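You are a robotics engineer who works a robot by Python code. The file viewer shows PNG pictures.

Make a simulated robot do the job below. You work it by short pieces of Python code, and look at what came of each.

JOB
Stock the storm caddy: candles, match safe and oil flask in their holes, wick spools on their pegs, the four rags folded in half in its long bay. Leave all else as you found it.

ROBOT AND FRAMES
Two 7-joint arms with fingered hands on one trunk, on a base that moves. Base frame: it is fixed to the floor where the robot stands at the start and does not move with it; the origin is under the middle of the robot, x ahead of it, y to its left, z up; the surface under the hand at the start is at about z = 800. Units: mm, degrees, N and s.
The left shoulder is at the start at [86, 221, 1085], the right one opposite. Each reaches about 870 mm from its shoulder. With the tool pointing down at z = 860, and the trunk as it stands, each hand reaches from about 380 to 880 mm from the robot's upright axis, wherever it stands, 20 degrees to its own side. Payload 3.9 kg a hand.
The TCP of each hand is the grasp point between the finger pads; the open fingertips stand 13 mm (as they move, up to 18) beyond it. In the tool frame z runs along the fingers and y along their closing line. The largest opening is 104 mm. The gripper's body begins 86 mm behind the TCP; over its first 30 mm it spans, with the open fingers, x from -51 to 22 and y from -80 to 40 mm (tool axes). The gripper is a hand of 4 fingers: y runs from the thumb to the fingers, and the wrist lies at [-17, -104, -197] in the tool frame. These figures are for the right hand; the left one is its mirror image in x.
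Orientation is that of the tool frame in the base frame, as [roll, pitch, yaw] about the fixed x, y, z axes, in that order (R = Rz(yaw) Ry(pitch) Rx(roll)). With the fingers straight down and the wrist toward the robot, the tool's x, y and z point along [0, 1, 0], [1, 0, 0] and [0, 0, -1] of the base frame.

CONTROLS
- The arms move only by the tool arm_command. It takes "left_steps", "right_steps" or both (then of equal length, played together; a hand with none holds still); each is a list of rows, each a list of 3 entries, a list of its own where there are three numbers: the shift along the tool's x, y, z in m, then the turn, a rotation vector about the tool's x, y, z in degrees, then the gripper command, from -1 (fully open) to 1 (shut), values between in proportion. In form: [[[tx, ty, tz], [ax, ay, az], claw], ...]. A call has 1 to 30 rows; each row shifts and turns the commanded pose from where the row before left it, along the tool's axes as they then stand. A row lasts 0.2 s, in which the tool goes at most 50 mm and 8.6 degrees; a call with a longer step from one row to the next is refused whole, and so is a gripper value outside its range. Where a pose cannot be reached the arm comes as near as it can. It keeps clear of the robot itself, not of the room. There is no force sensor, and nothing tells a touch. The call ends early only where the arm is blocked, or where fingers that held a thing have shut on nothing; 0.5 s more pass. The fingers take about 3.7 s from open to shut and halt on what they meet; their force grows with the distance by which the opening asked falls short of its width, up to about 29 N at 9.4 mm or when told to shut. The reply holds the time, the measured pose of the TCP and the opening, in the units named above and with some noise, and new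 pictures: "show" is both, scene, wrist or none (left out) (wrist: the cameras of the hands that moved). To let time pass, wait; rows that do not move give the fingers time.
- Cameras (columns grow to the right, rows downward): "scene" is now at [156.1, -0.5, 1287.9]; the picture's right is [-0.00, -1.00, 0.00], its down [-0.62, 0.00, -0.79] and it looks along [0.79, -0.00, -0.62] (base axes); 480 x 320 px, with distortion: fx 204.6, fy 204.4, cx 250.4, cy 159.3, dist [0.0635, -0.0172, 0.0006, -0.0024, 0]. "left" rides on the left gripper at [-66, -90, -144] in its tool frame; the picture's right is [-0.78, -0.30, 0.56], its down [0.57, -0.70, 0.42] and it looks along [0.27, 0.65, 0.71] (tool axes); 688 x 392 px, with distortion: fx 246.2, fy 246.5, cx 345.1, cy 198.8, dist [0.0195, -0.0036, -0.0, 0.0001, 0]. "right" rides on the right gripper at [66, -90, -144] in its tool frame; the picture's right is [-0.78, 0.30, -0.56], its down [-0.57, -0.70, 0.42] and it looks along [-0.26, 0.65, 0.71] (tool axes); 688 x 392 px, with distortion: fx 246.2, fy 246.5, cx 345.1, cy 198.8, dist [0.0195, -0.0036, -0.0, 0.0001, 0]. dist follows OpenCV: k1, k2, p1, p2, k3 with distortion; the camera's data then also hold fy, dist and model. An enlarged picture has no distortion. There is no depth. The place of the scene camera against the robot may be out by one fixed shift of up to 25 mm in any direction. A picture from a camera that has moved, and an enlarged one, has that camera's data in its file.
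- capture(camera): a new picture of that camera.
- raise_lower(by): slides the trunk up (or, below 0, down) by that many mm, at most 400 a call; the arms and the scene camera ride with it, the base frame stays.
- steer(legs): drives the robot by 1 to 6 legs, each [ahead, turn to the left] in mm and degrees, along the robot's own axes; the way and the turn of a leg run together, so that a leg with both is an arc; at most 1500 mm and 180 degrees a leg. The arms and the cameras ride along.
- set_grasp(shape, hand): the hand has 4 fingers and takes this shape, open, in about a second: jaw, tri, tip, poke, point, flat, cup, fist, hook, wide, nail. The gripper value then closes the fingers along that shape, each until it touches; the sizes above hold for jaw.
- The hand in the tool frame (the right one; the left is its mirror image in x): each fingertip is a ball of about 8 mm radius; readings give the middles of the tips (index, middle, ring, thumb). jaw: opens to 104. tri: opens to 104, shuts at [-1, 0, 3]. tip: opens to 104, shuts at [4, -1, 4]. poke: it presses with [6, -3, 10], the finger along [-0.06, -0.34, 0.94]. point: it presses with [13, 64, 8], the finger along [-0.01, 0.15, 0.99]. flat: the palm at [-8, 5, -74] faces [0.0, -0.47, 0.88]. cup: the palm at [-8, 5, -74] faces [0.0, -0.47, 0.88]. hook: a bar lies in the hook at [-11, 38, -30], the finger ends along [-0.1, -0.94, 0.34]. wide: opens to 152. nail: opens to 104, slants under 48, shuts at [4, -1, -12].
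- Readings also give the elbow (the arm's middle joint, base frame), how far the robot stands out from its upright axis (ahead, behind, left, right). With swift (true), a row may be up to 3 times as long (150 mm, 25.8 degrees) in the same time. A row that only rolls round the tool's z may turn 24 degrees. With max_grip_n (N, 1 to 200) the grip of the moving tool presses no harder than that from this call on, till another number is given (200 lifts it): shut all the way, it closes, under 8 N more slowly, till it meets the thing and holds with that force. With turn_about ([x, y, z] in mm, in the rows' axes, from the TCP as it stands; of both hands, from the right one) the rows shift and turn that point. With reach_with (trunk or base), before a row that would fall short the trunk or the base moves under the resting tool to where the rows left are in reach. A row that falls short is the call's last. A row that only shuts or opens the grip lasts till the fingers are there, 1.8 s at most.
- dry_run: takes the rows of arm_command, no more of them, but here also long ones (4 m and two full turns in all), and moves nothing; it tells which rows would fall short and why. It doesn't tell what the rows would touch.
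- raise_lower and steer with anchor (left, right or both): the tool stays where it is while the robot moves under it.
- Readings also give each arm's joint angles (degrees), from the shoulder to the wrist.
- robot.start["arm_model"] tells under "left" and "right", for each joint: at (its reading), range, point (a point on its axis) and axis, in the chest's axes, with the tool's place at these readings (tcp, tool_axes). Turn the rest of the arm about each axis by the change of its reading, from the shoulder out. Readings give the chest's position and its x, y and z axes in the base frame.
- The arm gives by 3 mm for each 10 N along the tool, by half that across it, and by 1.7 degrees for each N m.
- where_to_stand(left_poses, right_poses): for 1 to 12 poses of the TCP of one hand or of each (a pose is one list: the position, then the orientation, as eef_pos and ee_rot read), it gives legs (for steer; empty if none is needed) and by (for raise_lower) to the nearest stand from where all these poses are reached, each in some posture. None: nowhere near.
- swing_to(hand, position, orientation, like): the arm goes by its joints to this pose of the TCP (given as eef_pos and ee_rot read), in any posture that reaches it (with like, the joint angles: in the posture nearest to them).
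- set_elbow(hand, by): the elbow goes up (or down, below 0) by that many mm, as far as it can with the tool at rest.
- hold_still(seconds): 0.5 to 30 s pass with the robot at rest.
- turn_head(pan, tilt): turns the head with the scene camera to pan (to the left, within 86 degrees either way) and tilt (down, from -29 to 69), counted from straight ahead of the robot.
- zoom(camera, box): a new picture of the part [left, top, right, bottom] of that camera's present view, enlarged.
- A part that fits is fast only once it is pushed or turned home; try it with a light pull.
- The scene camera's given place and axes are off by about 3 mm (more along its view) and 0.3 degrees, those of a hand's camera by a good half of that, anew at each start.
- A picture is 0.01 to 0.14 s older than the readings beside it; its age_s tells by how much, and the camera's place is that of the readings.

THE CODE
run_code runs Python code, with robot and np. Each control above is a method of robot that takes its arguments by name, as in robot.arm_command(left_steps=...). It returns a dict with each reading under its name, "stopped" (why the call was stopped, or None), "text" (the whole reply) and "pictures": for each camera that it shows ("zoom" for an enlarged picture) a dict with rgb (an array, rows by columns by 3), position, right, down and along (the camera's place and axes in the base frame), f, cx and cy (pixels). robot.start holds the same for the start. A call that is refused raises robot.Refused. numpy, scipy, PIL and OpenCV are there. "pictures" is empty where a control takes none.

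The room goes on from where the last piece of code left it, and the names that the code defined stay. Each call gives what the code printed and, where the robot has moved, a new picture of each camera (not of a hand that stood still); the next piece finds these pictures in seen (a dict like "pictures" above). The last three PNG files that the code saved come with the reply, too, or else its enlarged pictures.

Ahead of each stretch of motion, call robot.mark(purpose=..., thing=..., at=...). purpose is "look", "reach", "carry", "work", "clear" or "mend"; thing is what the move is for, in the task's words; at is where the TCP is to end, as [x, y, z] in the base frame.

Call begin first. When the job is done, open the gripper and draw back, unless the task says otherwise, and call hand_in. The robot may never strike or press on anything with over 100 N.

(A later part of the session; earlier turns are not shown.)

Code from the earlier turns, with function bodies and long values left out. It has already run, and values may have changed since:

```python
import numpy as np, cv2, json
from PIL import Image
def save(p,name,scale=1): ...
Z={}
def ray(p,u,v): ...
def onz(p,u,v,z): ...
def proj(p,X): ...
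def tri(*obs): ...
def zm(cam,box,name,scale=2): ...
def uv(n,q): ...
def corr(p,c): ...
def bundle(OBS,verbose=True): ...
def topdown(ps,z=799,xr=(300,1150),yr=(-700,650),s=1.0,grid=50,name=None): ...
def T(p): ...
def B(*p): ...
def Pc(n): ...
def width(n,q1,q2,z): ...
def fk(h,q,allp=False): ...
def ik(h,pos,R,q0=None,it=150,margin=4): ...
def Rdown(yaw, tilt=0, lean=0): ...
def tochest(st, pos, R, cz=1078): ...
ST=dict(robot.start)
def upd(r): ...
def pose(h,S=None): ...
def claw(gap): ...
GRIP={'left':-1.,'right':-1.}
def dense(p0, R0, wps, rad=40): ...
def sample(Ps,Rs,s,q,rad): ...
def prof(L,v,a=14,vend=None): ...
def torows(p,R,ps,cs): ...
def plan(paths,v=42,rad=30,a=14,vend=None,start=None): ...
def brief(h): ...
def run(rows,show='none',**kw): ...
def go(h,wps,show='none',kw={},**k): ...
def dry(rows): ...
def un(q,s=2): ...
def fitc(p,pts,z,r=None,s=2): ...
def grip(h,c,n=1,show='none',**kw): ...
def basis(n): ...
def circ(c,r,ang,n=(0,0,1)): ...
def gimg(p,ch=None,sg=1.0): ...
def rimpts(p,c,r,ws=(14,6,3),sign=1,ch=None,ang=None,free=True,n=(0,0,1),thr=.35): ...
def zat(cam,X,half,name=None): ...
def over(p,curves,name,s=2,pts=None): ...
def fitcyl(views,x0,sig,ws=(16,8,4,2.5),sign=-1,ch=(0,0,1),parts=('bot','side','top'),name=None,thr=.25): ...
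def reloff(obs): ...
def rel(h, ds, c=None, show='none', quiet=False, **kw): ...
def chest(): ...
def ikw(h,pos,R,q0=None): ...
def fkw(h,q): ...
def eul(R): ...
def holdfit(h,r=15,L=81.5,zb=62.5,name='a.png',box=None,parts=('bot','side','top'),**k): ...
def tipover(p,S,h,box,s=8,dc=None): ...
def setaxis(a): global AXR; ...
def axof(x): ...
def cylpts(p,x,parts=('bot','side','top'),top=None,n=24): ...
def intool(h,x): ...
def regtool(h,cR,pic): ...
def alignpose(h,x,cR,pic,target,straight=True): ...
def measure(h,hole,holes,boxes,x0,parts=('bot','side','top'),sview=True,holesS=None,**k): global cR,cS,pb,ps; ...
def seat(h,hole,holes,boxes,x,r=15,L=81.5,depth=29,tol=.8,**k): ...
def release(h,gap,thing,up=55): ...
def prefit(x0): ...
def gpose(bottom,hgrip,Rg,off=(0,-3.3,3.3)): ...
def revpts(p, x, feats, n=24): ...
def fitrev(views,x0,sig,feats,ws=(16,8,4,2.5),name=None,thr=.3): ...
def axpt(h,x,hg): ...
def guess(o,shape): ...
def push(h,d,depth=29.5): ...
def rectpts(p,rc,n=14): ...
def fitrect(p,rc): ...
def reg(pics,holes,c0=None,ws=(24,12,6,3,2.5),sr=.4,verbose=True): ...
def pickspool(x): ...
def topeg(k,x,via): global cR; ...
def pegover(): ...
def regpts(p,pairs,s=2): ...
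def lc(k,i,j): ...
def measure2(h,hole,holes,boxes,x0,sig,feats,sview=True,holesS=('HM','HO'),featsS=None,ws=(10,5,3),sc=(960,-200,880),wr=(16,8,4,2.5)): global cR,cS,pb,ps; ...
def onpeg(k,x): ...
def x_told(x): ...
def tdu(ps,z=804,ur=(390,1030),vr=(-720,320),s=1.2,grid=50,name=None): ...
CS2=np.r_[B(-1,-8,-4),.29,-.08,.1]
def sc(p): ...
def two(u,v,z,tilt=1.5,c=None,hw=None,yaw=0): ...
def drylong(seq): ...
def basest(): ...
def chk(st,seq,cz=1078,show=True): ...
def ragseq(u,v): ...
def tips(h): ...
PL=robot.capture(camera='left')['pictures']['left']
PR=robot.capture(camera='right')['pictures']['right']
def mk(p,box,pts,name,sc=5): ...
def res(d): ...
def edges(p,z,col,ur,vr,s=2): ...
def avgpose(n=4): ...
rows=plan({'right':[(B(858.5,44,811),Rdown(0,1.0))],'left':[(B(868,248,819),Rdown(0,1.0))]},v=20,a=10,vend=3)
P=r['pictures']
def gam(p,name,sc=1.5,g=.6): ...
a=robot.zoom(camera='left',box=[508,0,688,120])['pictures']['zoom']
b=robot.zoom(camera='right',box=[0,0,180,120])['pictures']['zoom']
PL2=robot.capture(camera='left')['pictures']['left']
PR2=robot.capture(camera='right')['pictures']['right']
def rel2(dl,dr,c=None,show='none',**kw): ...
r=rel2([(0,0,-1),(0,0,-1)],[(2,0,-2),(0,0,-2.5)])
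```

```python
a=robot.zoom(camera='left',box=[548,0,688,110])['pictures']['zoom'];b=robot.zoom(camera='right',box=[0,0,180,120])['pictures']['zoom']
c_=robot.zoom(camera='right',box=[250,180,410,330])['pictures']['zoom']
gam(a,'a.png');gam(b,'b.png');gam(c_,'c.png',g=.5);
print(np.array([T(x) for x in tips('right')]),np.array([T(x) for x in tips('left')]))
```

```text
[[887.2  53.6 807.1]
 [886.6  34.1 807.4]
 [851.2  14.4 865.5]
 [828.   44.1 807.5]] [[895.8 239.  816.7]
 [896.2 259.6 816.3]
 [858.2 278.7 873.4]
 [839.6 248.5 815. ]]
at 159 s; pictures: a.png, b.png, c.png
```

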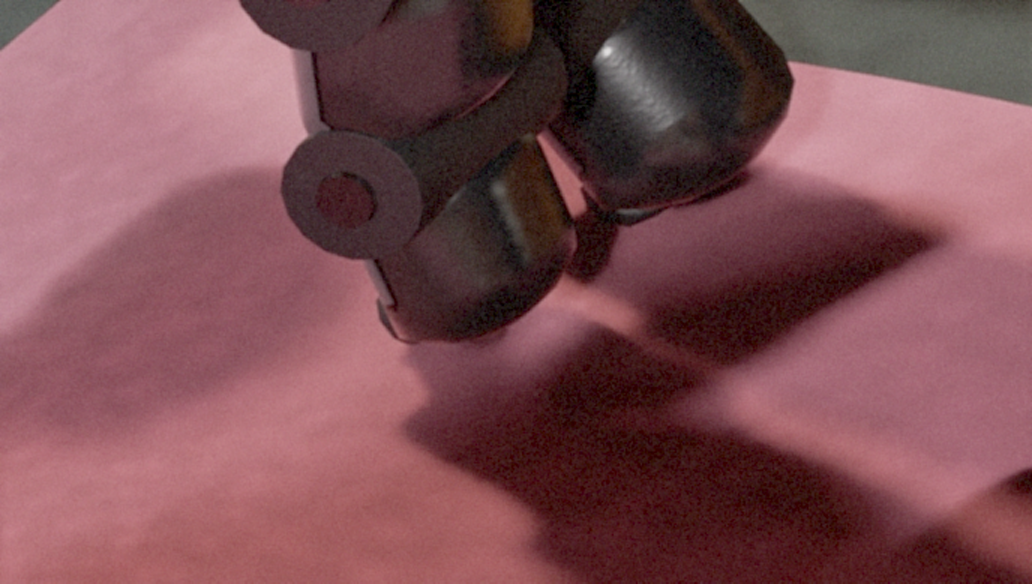

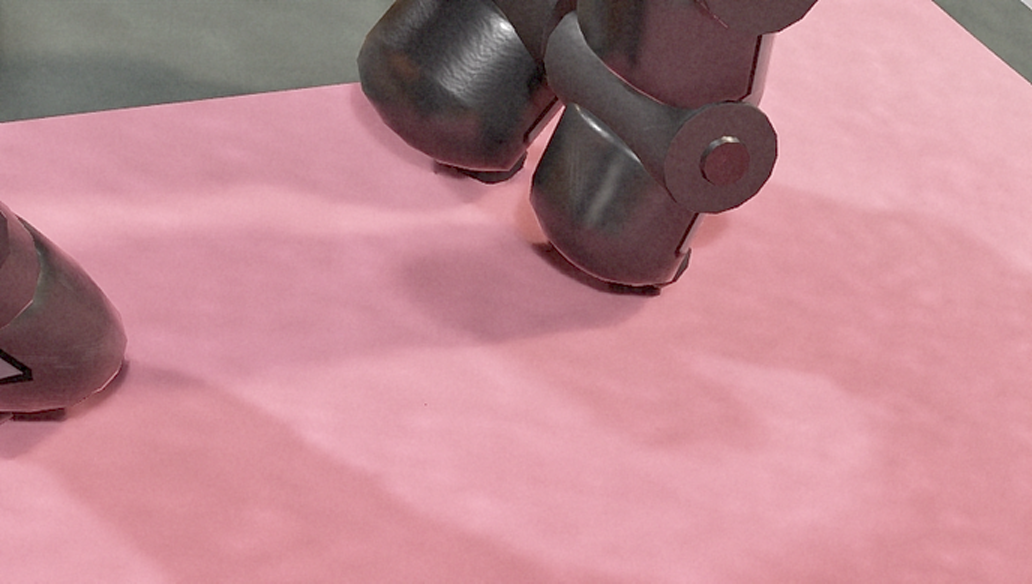

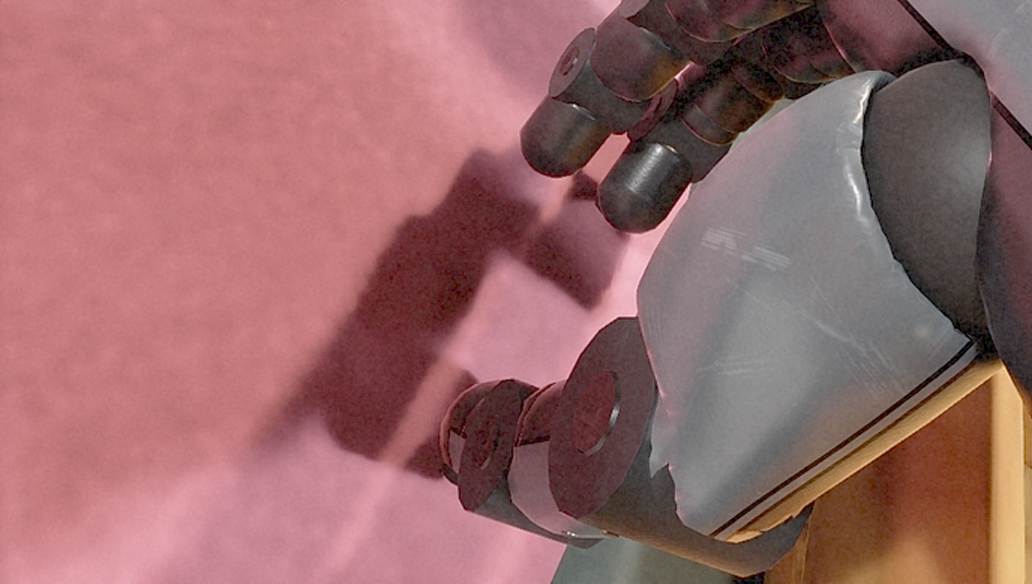

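```python
robot.mark(purpose='work',thing='rag (pink)',at=pose('right')[0].round().tolist())
r=rel2([(0,0,0)]*2,[(0,0,0)]*2,c=1,show='both',max_grip_n=20)
print(ST['left_fingertips'],ST['right_fingertips'])
a=robot.zoom(camera='left',box=[488,0,688,130])['pictures']['zoom'];b=robot.zoom(camera='right',box=[0,0,200,130])['pictures']['zoom']
c_=robot.zoom(camera='right',box=[230,170,410,330])['pictures']['zoom']
gam(a,'a.png');gam(b,'b.png');gam(c_,'c.png',g=.5);
```

```text
["left joints allow a turn about the tool's z of: [40.0, -30.0]", "right joints allow a turn about the tool's z of: [40.0, -100.0]"]
left t 162.3 uvz [866.4 247.9 819.5] yaw 0.1 zaxis [0.019, 0.002, -1.0] gap 0.0 q [ 61.  31. -50.  66.  46. -60.  29.] chestz 1078.1
right t 162.3 uvz [858.7  44.3 809. ] yaw 0.3 zaxis [0.019, 0.002, -1.0] gap 0.0 q [ 58.  32. -57.  81.  29. -78.  71.] chestz 1078.1
[[-7.1, 1.3, 5.0], [11.6, -0.9, 3.3], [29.4, -6.3, -62.4], [0.9, -6.2, 2.5]] [[6.5, -2.0, 2.5], [-11.2, -6.0, 0.2], [-30.2, -4.9, -63.4], [0.1, -10.9, 0.9]]
at 162 s; pictures: scene, right, left, a.png, b.png, c.png
```

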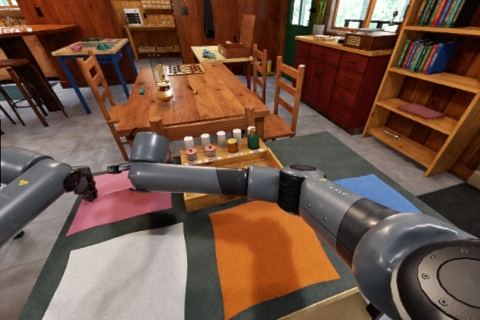

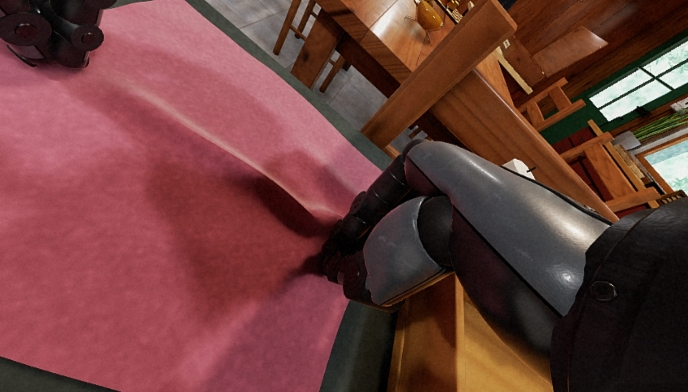

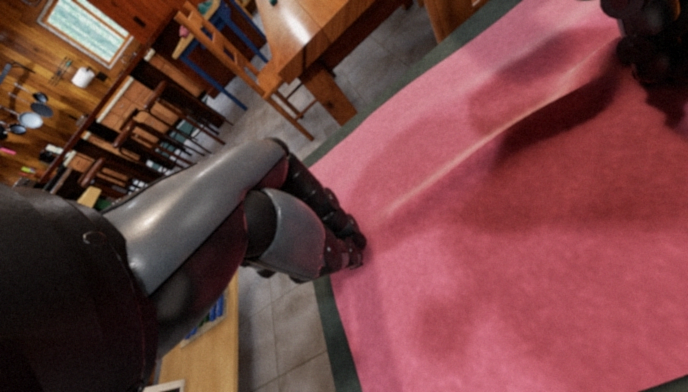

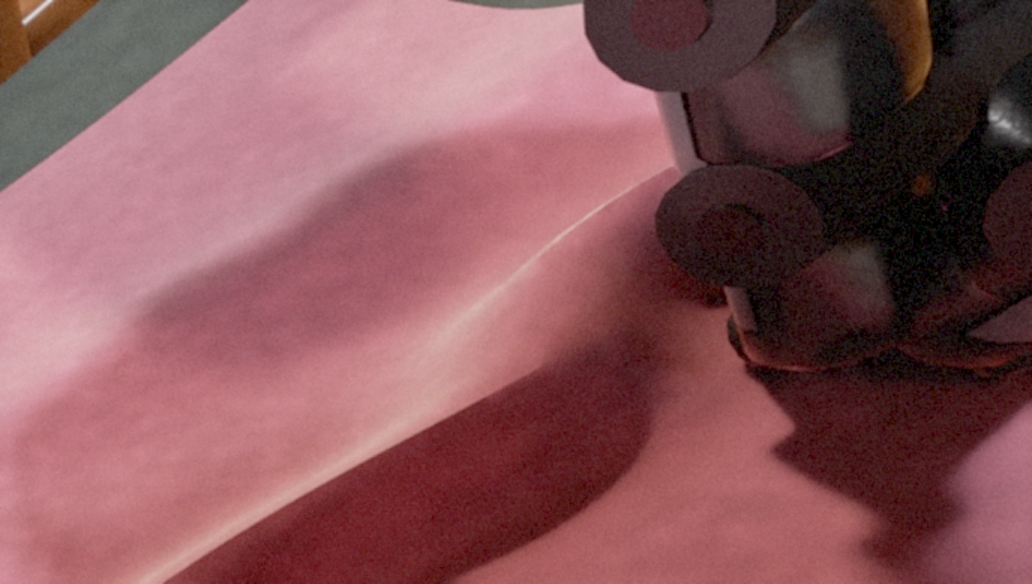

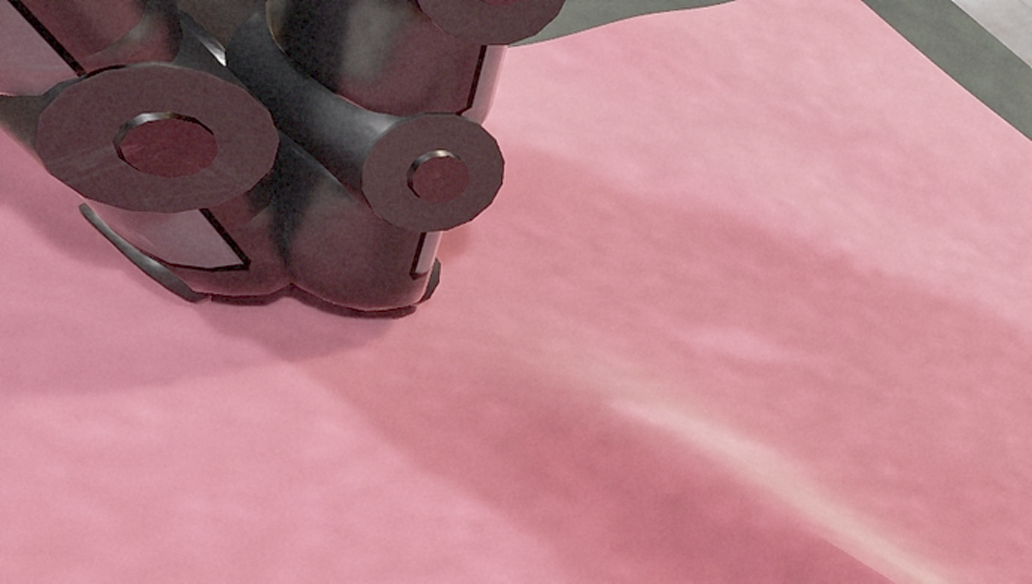

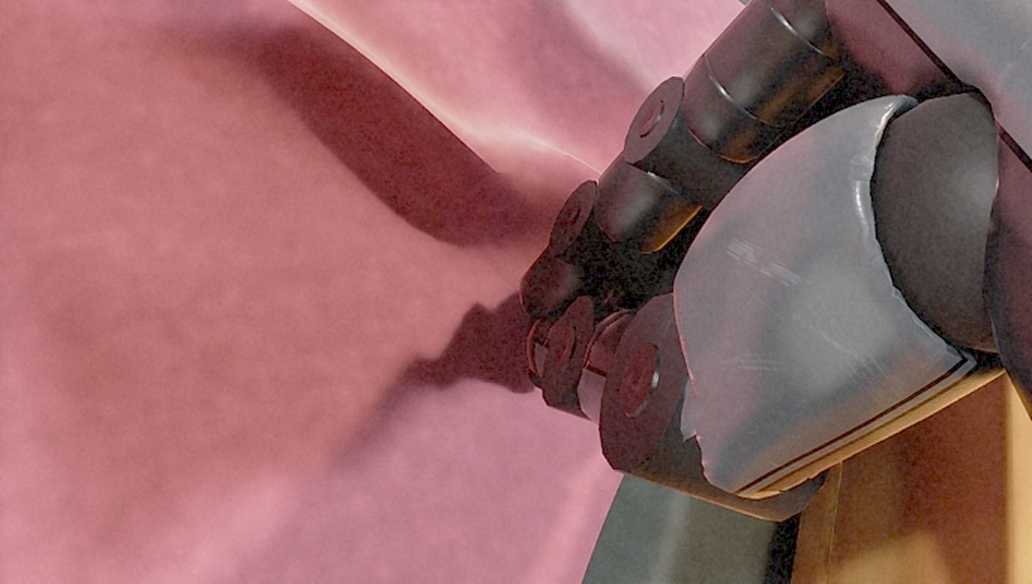

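```python
robot.mark(purpose='carry',thing='rag (pink)',at=(pose('right')[0]+[0,0,30]).round().tolist())
r=rel2([(0,0,5),(0,0,10),(0,0,14)],[(0,0,6),(0,0,10),(0,0,14)],show='both')
print(ST['left_fingertips'],ST['right_fingertips'])
a=robot.zoom(camera='left',box=[488,0,688,130])['pictures']['zoom'];b=robot.zoom(camera='right',box=[0,0,200,130])['pictures']['zoom']
gam(a,'a.png');gam(b,'b.png');
```

```text
["left joints allow a turn about the tool's z of: [40.0, -30.0]", "right joints allow a turn about the tool's z of: [40.0, -100.0]"]
left t 164.1 uvz [867.9 247.9 846.5] yaw 0.1 zaxis [0.019, 0.002, -1.0] gap 0.0 q [ 64.  32. -50.  67.  48. -62.  30.] chestz 1077.5
right t 164.1 uvz [859.6  44.  836.9] yaw 0.2 zaxis [0.017, 0.0, -1.0] gap 3.4 q [ 60.  32. -55.  82.  31. -81.  70.] chestz 1077.5
[[-6.5, 4.7, 5.2], [11.3, 4.1, 4.1], [29.7, -7.2, -54.2], [0.7, -6.7, 4.2]] [[8.1, 0.9, 2.6], [-11.0, -1.0, 0.7], [-29.8, -5.7, -61.7], [0.1, -9.0, 0.0]]
at 164 s; pictures: scene, right, left, a.png, b.png
```

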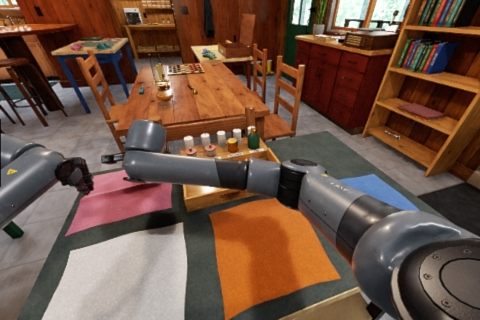

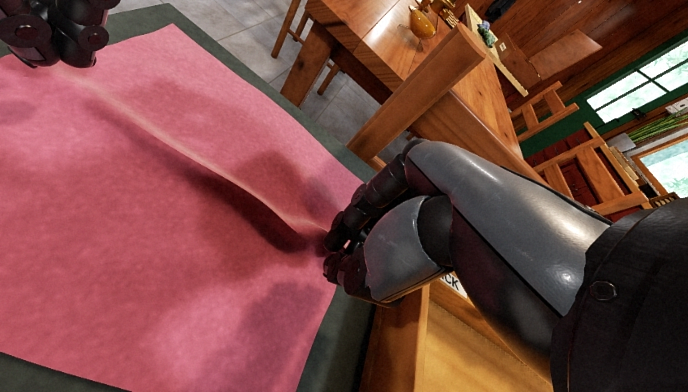

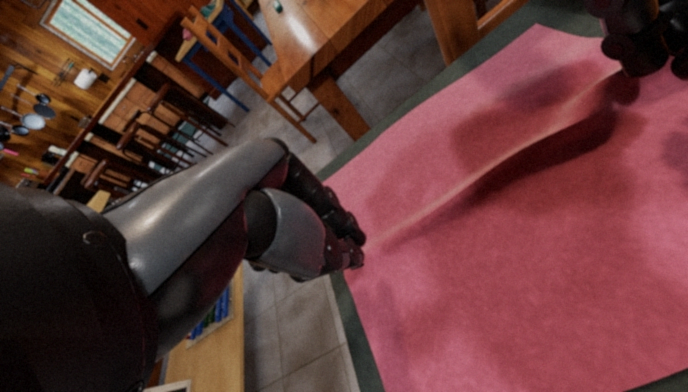

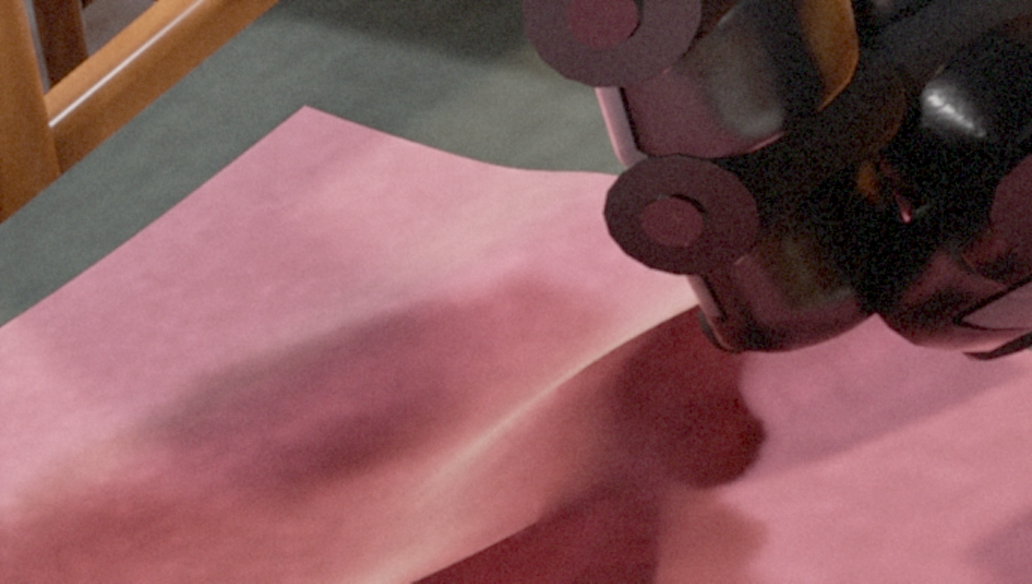

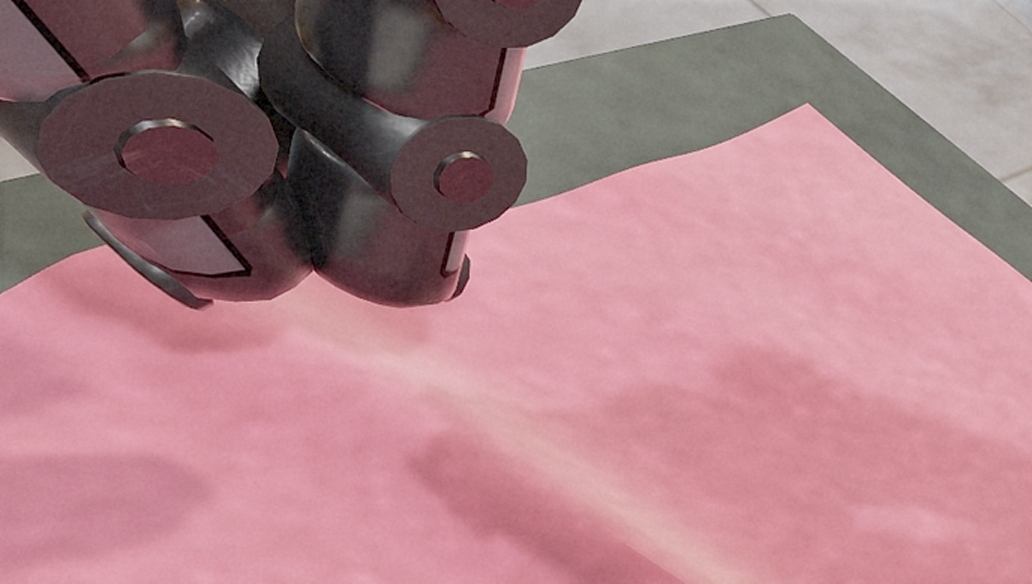

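```python
PL3=robot.capture(camera='left')['pictures']['left'];PR3=robot.capture(camera='right')['pictures']['right']
a=tdu([PL3],z=808,ur=(700,1030),vr=(-40,320),s=2,name='td_l.png');b=tdu([PR3],z=799,ur=(700,1030),vr=(-40,320),s=2,name='td_r.png')
Image.fromarray(np.hstack([np.array(Image.open('td_l.png')),np.array(Image.open('td_r.png'))])).save('td.png')
z=zat('scene',B(850,150,815),75,'zs')
c_=robot.zoom(camera='left',box=[280,170,480,340])['pictures']['zoom'];gam(c_,'c.png',g=.6);
```

```text
at 168 s; pictures: td.png, zs.png, c.png
```

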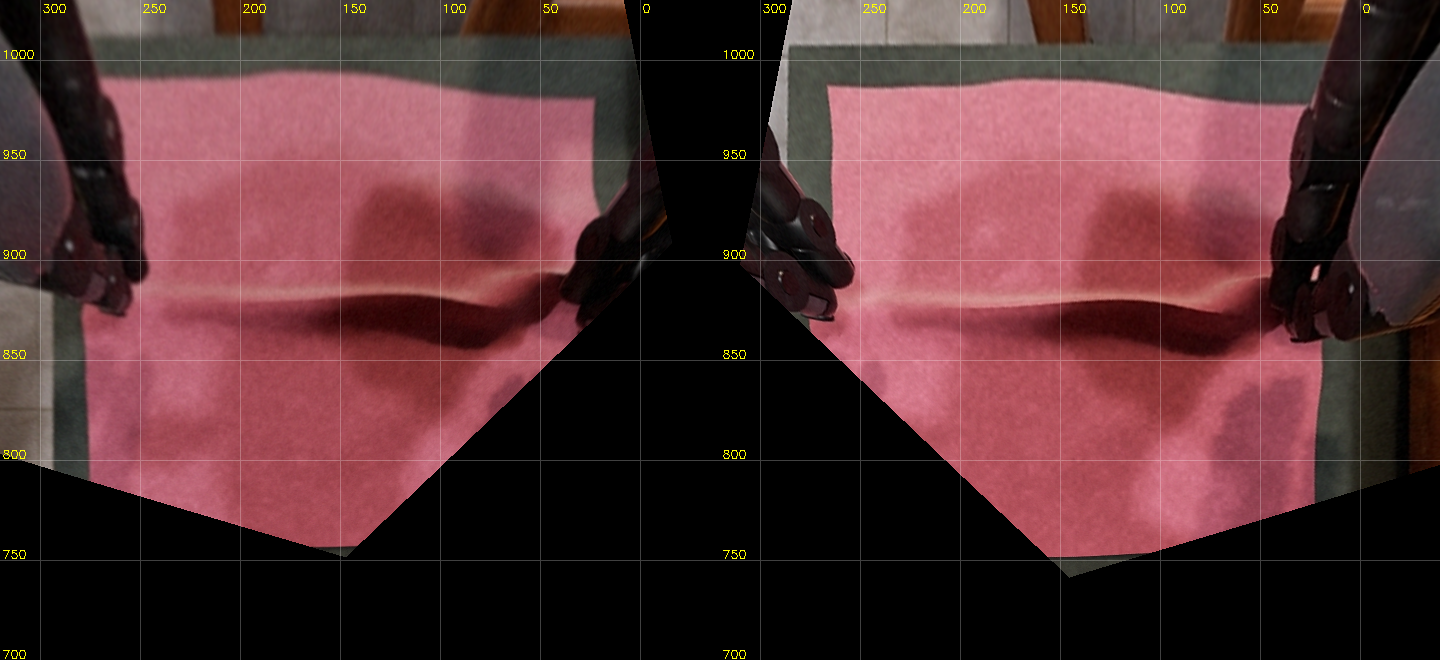

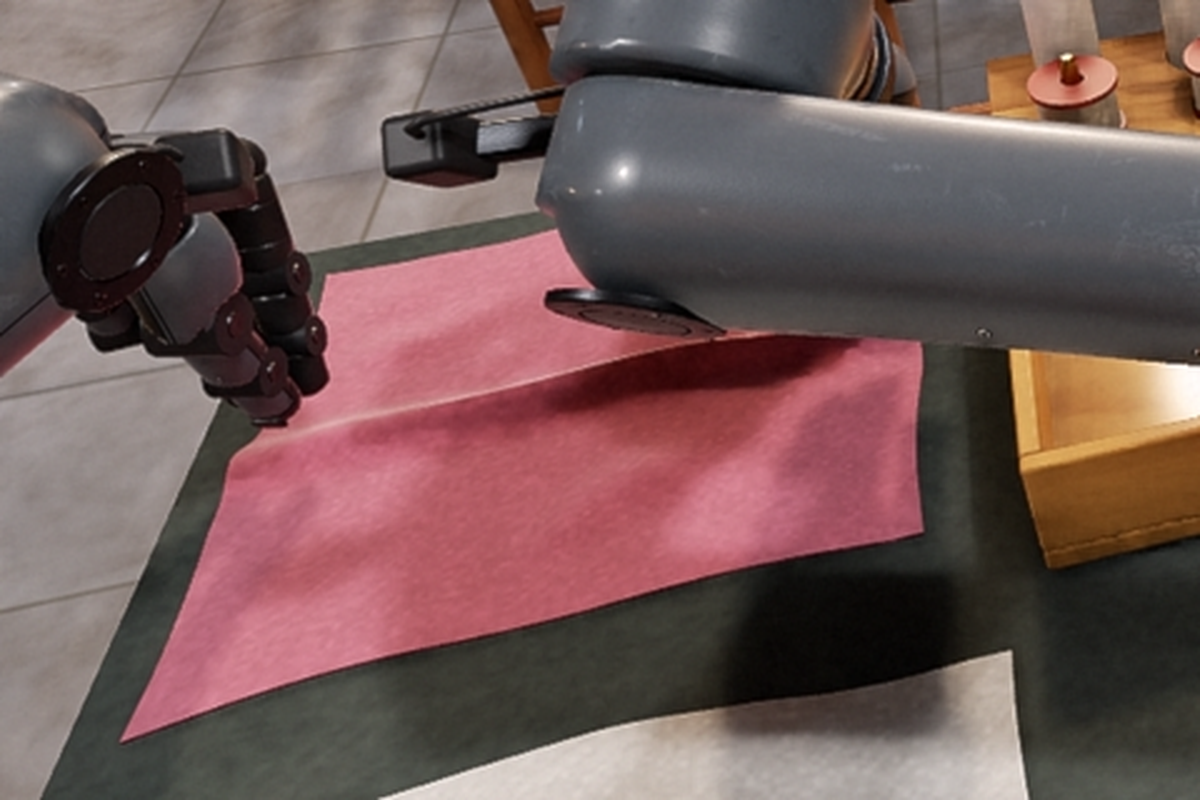

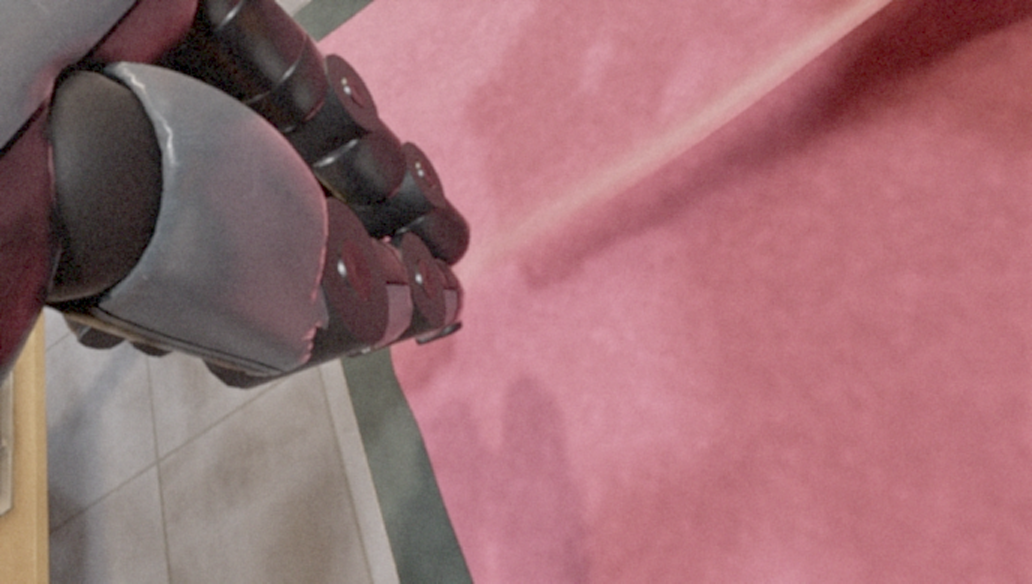

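```python
robot.mark(purpose='carry',thing='rag (pink)',at=(pose('right')[0]+[0,0,55]).round().tolist())
d=[(0,0,10),(0,0,18),(0,0,18),(0,0,9)]
r=rel2(d,d,show='both')
print(ST['left_fingertips'],ST['right_fingertips'])
z=zat('scene',B(850,150,835),75,'zs')
```

```text
STOPPED stopped in row 2 (right hand): the held thing left the tool; the commanded pose is now the measured one
["left joints allow a turn about the tool's z of: [50.0, -30.0]", "right joints allow a turn about the tool's z of: [40.0, -100.0]", 'stopped in row 2 (right hand): the held thing left the tool; the commanded pose is now the measured one']
left t 168.5 uvz [867.5 248.2 862.3] yaw -0.0 zaxis [0.019, 0.002, -1.0] gap 0.0 q [ 65.  33. -49.  68.  49. -63.  30.] chestz 1077.5
right t 168.5 uvz [860.1  43.9 852.9] yaw 0.2 zaxis [0.019, 0.0, -1.0] gap 0.0 q [ 61.  33. -54.  83.  32. -82.  69.] chestz 1077.5
[[-6.5, 4.7, 5.2], [11.3, 4.1, 4.1], [29.7, -7.2, -54.2], [0.7, -6.7, 4.2]] [[7.2, 4.6, 4.8], [-11.4, 2.3, 3.1], [-29.4, -6.0, -59.7], [-0.7, -6.9, 3.8]]
at 169 s; pictures: scene, right, left, zs.png
```

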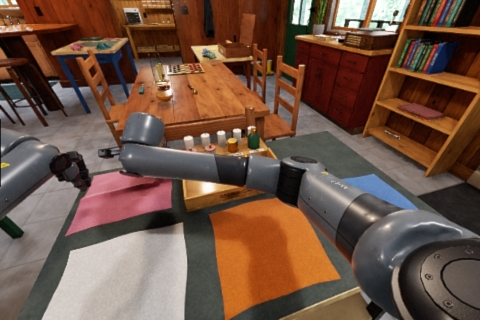

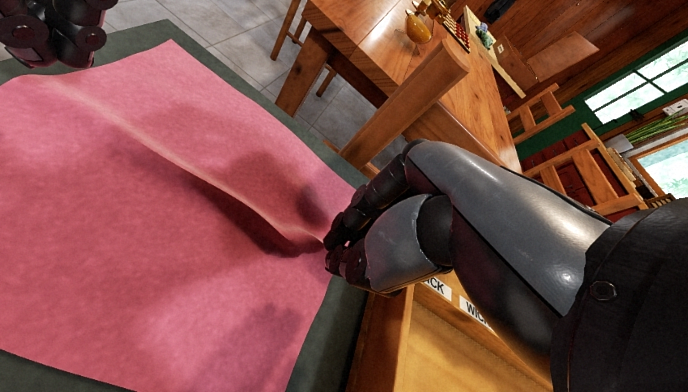

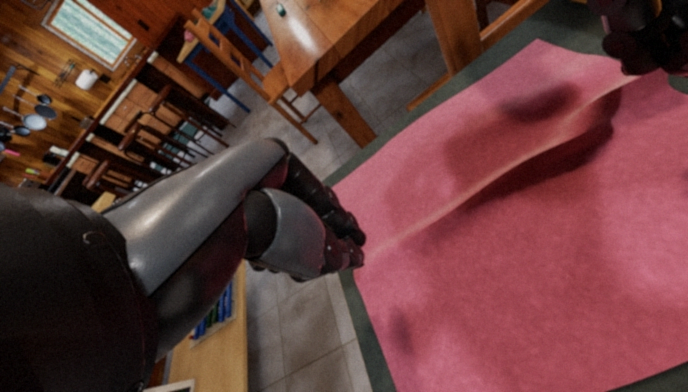

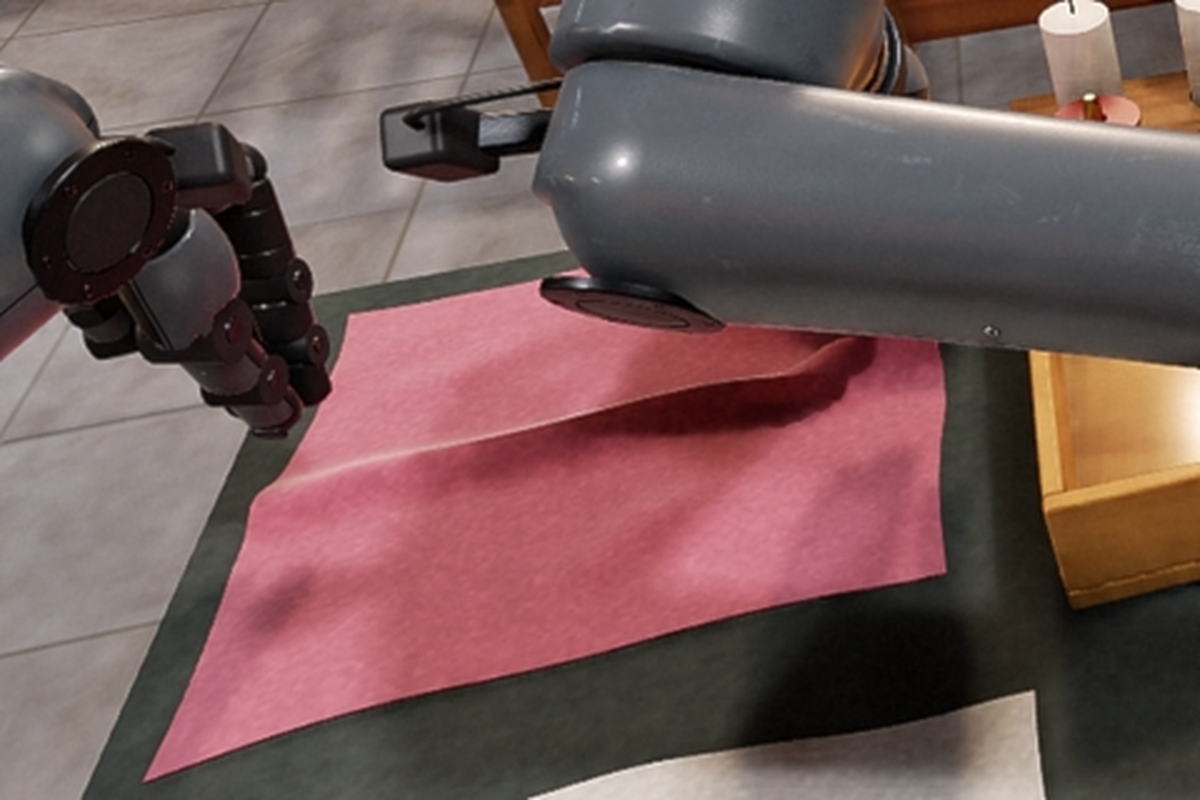

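```python
PL4=robot.capture(camera='left')['pictures']['left'];PR4=robot.capture(camera='right')['pictures']['right']
b=robot.zoom(camera='right',box=[0,20,200,160])['pictures']['zoom'];gam(b,'b.png',1.8,.8)
a=robot.zoom(camera='left',box=[488,20,688,160])['pictures']['zoom'];gam(a,'a.png',1.8,.8)
def onv(p,x,y,v):
    o,d=ray(p,x,y);o=T(o);d=T(d);return o+d*(v-o[1])/d[1]
zs=corr(Z['zs'],CS2)
for x,y in[(348,314),(343,350),(330,390),(305,435),(288,465),(270,485),(256,497),(249,515),(246,540),(235,575),(145,781)]:
    print(onv(zs,x/2.5,y/2.5,272).round(1),T(onz(zs,x/2.5,y/2.5,804)).round(1))
print([T(onz(zs,x/2.5,y/2.5,804)).round(1) for x,y in[(945,572),(600,655),(940,345)]])
tdu([zs],ur=(700,1030),vr=(-40,320),s=2,name='td_s.png');
```

```text
[991.1 272.  796.7] [980.3 266.7 804. ]
[972.7 272.  791. ] [954.2 262.7 804. ]
[948.  272.  789.2] [927.7 261.5 804. ]
[915.6 272.  792.9] [901.1 264.1 804. ]
[895.1 272.  795.4] [884.2 265.8 804. ]
[878.6 272.  800.4] [874.2 269.4 804. ]
[867.5 272.  804.9] [868.7 272.7 804. ]
[858.1 272.  804.6] [858.9 272.5 804. ]
[848.5 272.  800.9] [844.9 269.8 804. ]
[832.4 272.  799.2] [826.8 268.5 804. ]
[740.1 272.  800.9] [737.2 269.8 804. ]
[array([745.7,  22.5, 804. ]), array([745.1, 136.9, 804. ]), array([876.3,  21.8, 804. ])]
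at 171 s; pictures: b.png, a.png, td_s.png
```

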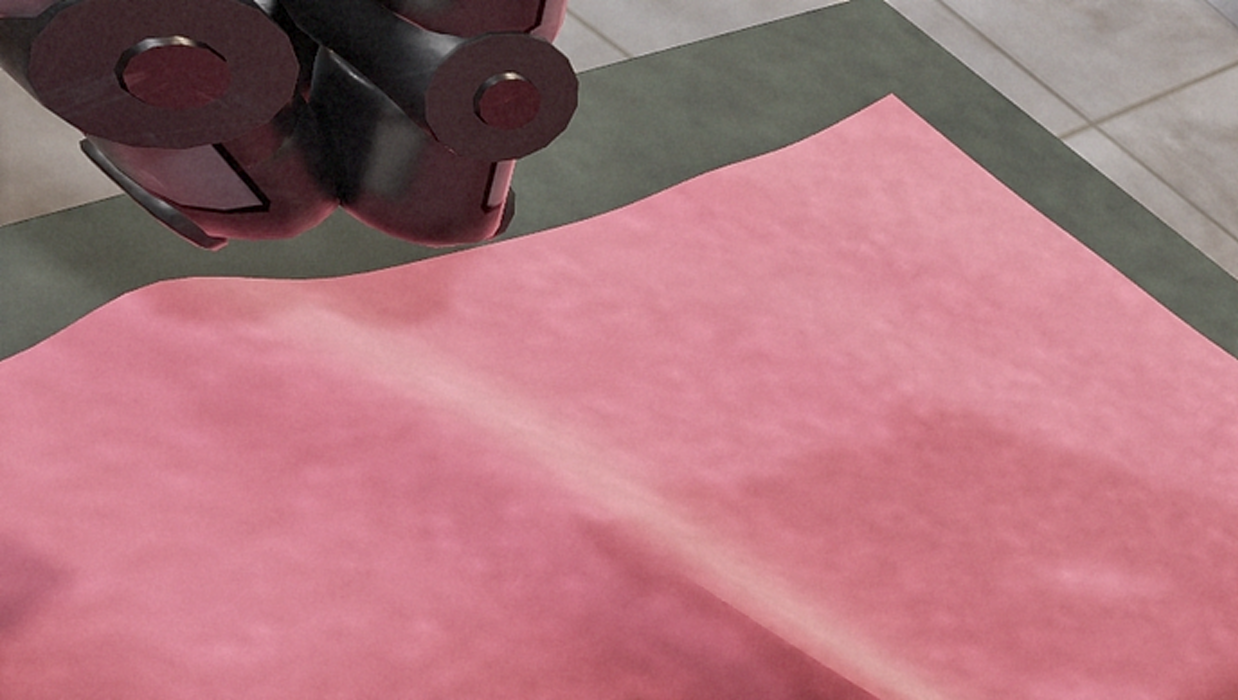

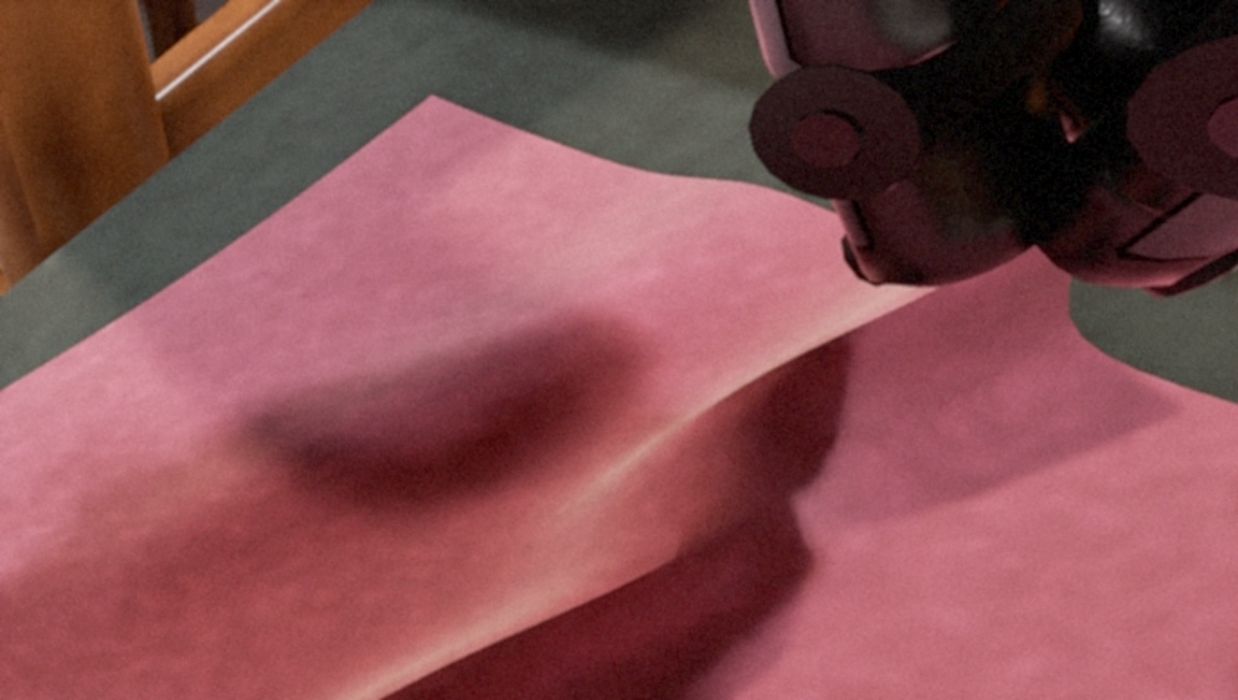

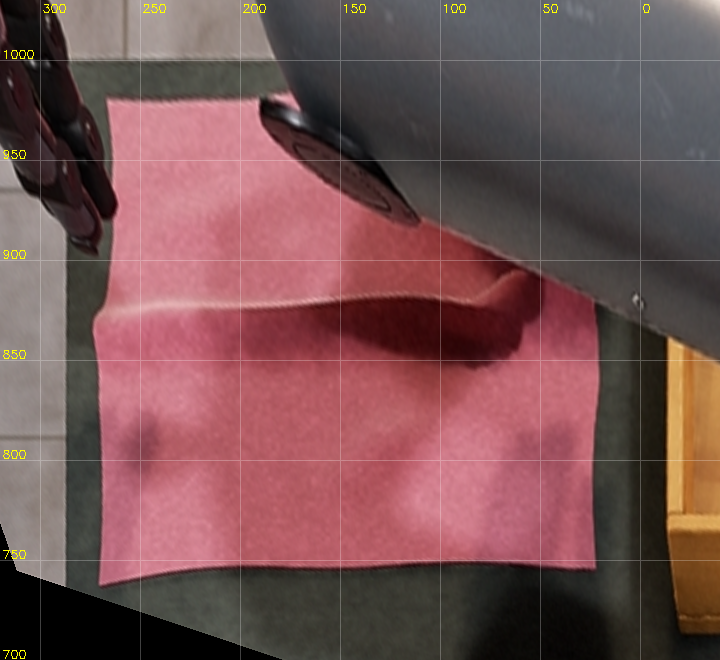

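```python
robot.mark(purpose='mend',thing='rag (pink)',at=B(867,46,807).round().tolist())
c=claw(68)
r=rel2([(0,0,0)],[(0,0,0)],c=c)
rows=plan({'right':[(B(867,46,807.5),Rdown(0,.5),c)],'left':[(B(869,245,816.5),Rdown(0,.5),c)]},v=16,a=8,vend=3)
r=run(rows)
print(ST['left_fingertips'],ST['right_fingertips'])
r=rel2([(0,0,0)],[(0,0,0)],c=claw(28),show='both',max_grip_n=200)
print(ST['left_fingertips'],ST['right_fingertips'])
def look2(g=.6):
    a=robot.zoom(camera='left',box=[468,0,688,130])['pictures']['zoom'];b=robot.zoom(camera='right',box=[0,0,220,130])['pictures']['zoom']
    Image.fromarray(np.vstack([gam(a,None,1.3,g),gam(b,None,1.3,g)])).save('a.png')
    a=robot.zoom(camera='left',box=[270,170,490,330])['pictures']['zoom'];b=robot.zoom(camera='right',box=[200,170,420,330])['pictures']['zoom']
    Image.fromarray(np.vstack([gam(a,None,1.3,g),gam(b,None,1.3,g)])).save('b.png')
look2()
```

```text
["left joints allow a turn about the tool's z of: [50.0, -30.0]", "right joints allow a turn about the tool's z of: [40.0, -100.0]"]
left t 172.7 uvz [867.9 248.3 861.8] yaw -0.0 zaxis [0.019, 0.002, -1.0] gap 65.3 q [ 65.  33. -49.  68.  49. -63.  30.] chestz 1077.5
right t 172.7 uvz [860.4  43.8 852.8] yaw 0.2 zaxis [0.017, 0.0, -1.0] gap 66.0 q [ 61.  33. -54.  83.  32. -82.  69.] chestz 1077.5
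["left joints allow a turn about the tool's z of: [40.0, -30.0]", "right joints allow a turn about the tool's z of: [40.0, -100.0]"]
right t 174.3 uvz [866.4  46.9 810.2] yaw 0.2 zaxis [0.014, 0.002, -1.0] gap 66.2 q [ 59.  30. -56.  78.  29. -77.  69.] chestz 1077.9
left t 174.3 uvz [868.4 245.  819.2] yaw 0.1 zaxis [0.014, 0.005, -1.0] gap 65.5 q [ 62.  30. -51.  65.  47. -59.  30.] chestz 1077.9
[[-11.2, 42.8, 3.8], [10.3, 42.3, 3.8], [29.7, -7.2, -54.2], [-0.3, -41.8, 2.7]] [[11.5, 42.1, 3.7], [-10.9, 41.6, 4.1], [-29.5, -7.0, -54.1], [-0.1, -43.4, 3.4]]
STOPPED stopped in row 1 (left hand): the held thing left the tool; the commanded pose is now the measured one
["left joints allow a turn about the tool's z of: [40.0, -30.0]", "right joints allow a turn about the tool's z of: [40.0, -100.0]", 'stopped in row 1 (left hand): the held thing left the tool; the commanded pose is now the measured one']
left t 176.6 uvz [868.5 244.5 819.7] yaw -0.0 zaxis [0.012, 0.003, -1.0] gap 29.8 q [ 62.  30. -51.  65.  47. -60.  30.] chestz 1077.8
right t 176.6 uvz [867.   47.2 810.3] yaw 0.3 zaxis [0.012, 0.002, -1.0] gap 11.3 q [ 59.  30. -56.  78.  29. -77.  69.] chestz 1077.8
[[-9.0, 26.1, 4.3], [10.5, 23.2, 4.1], [29.7, -7.2, -54.2], [0.8, -24.6, 3.0]] [[7.7, 8.4, 3.0], [-10.5, 9.5, 2.9], [-30.2, -6.1, -62.6], [-0.8, -13.6, 0.7]]
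at 177 s; pictures: scene, right, left, a.png, b.png
```

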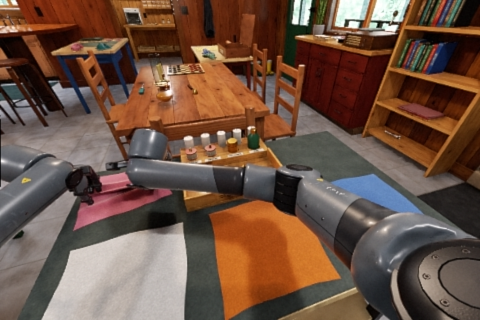

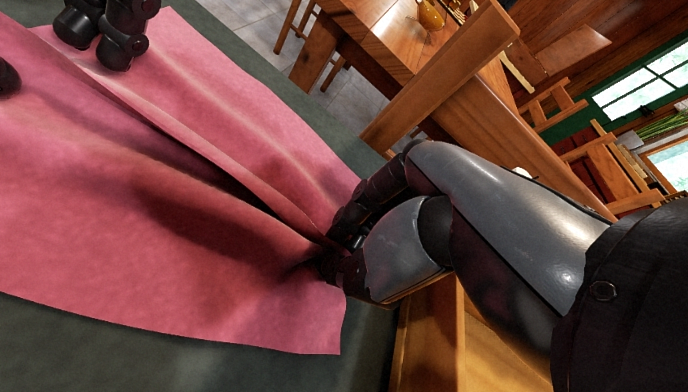

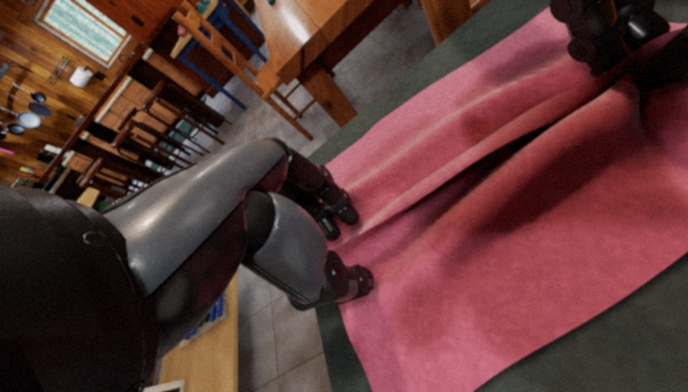

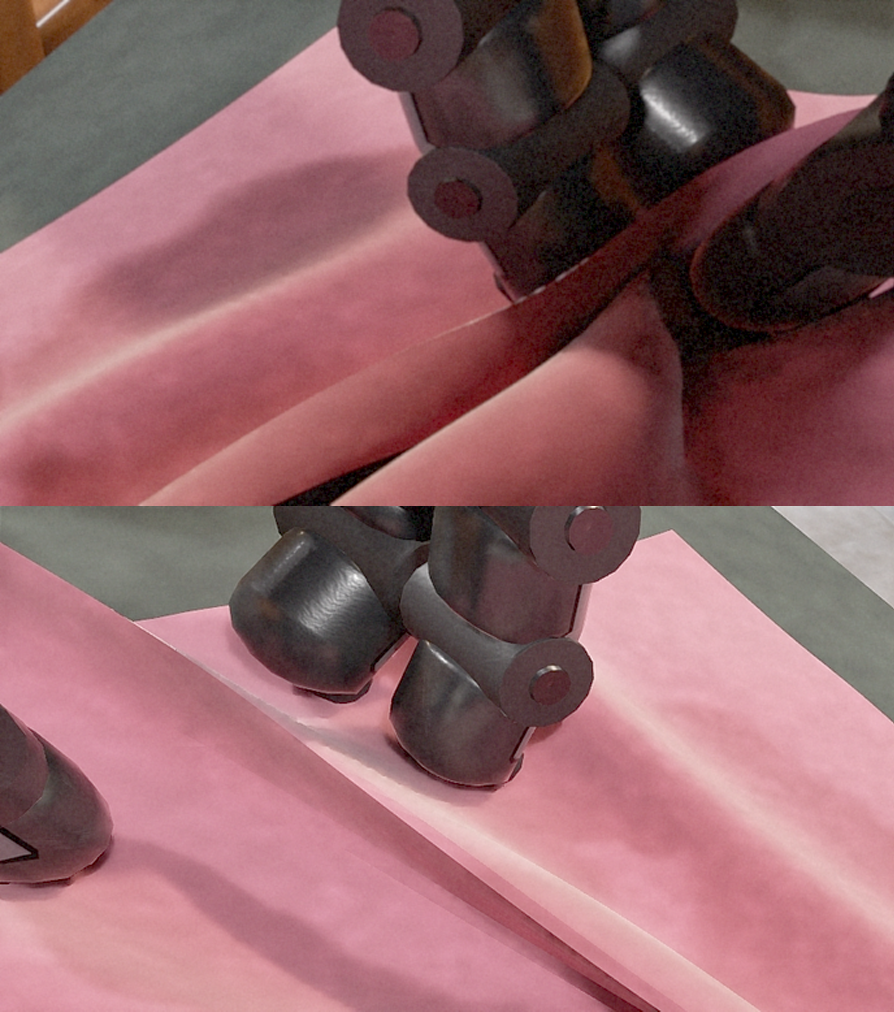

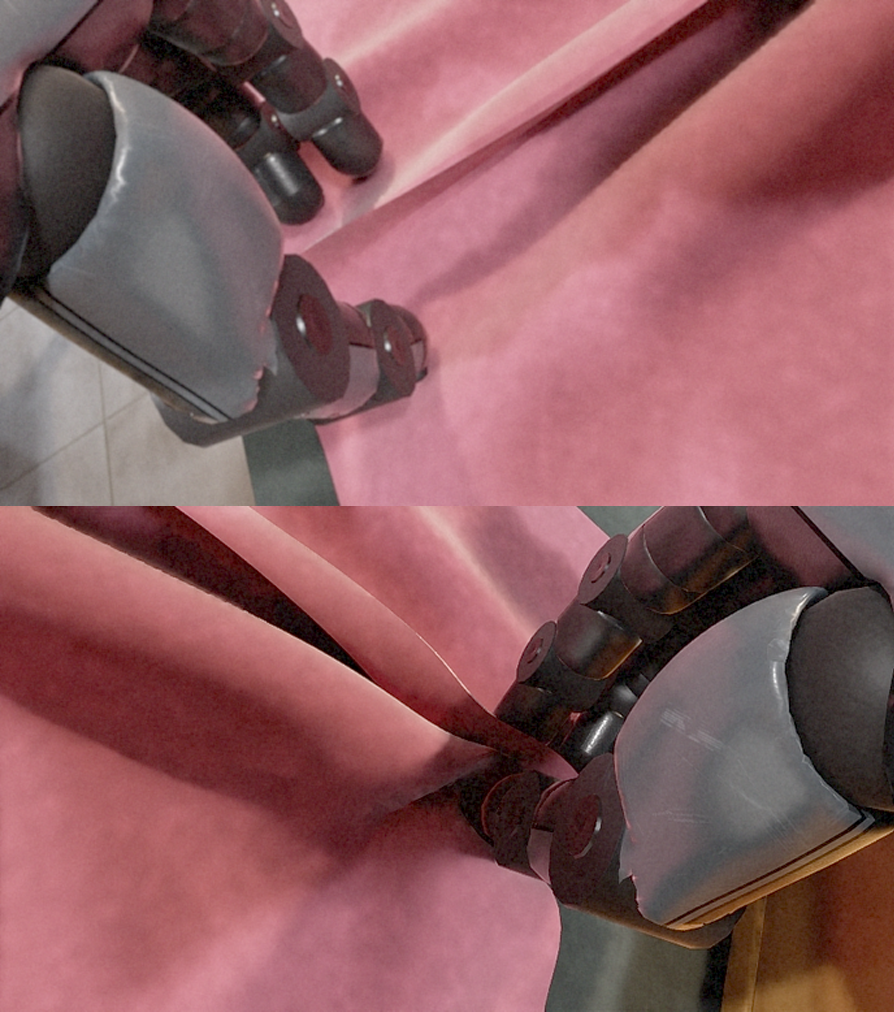

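```python
r=rel2([(0,0,-2),(0,0,0)],[(0,0,-1),(0,0,0)],c=1,show='both')
print(ST['left_fingertips'],ST['right_fingertips'])
look2()
```

```text
["left joints allow a turn about the tool's z of: [40.0, -30.0]", "right joints allow a turn about the tool's z of: [40.0, -90.0]"]
left t 177.9 uvz [868.4 243.8 820. ] yaw -0.0 zaxis [0.01, 0.005, -1.0] gap 6.0 q [ 63.  30. -51.  64.  47. -60.  30.] chestz 1077.8
right t 177.9 uvz [867.5  47.1 811.8] yaw 0.3 zaxis [0.014, 0.002, -1.0] gap 3.1 q [ 59.  30. -56.  78.  29. -77.  69.] chestz 1077.8
[[-8.0, 11.9, 5.1], [10.9, 11.8, 4.4], [29.7, -7.2, -54.2], [0.0, -16.1, 3.8]] [[6.8, 6.8, 3.3], [-10.6, 6.0, 1.9], [-30.0, -5.1, -62.8], [-0.9, -8.9, 1.1]]
at 178 s; pictures: scene, right, left, a.png, b.png
```

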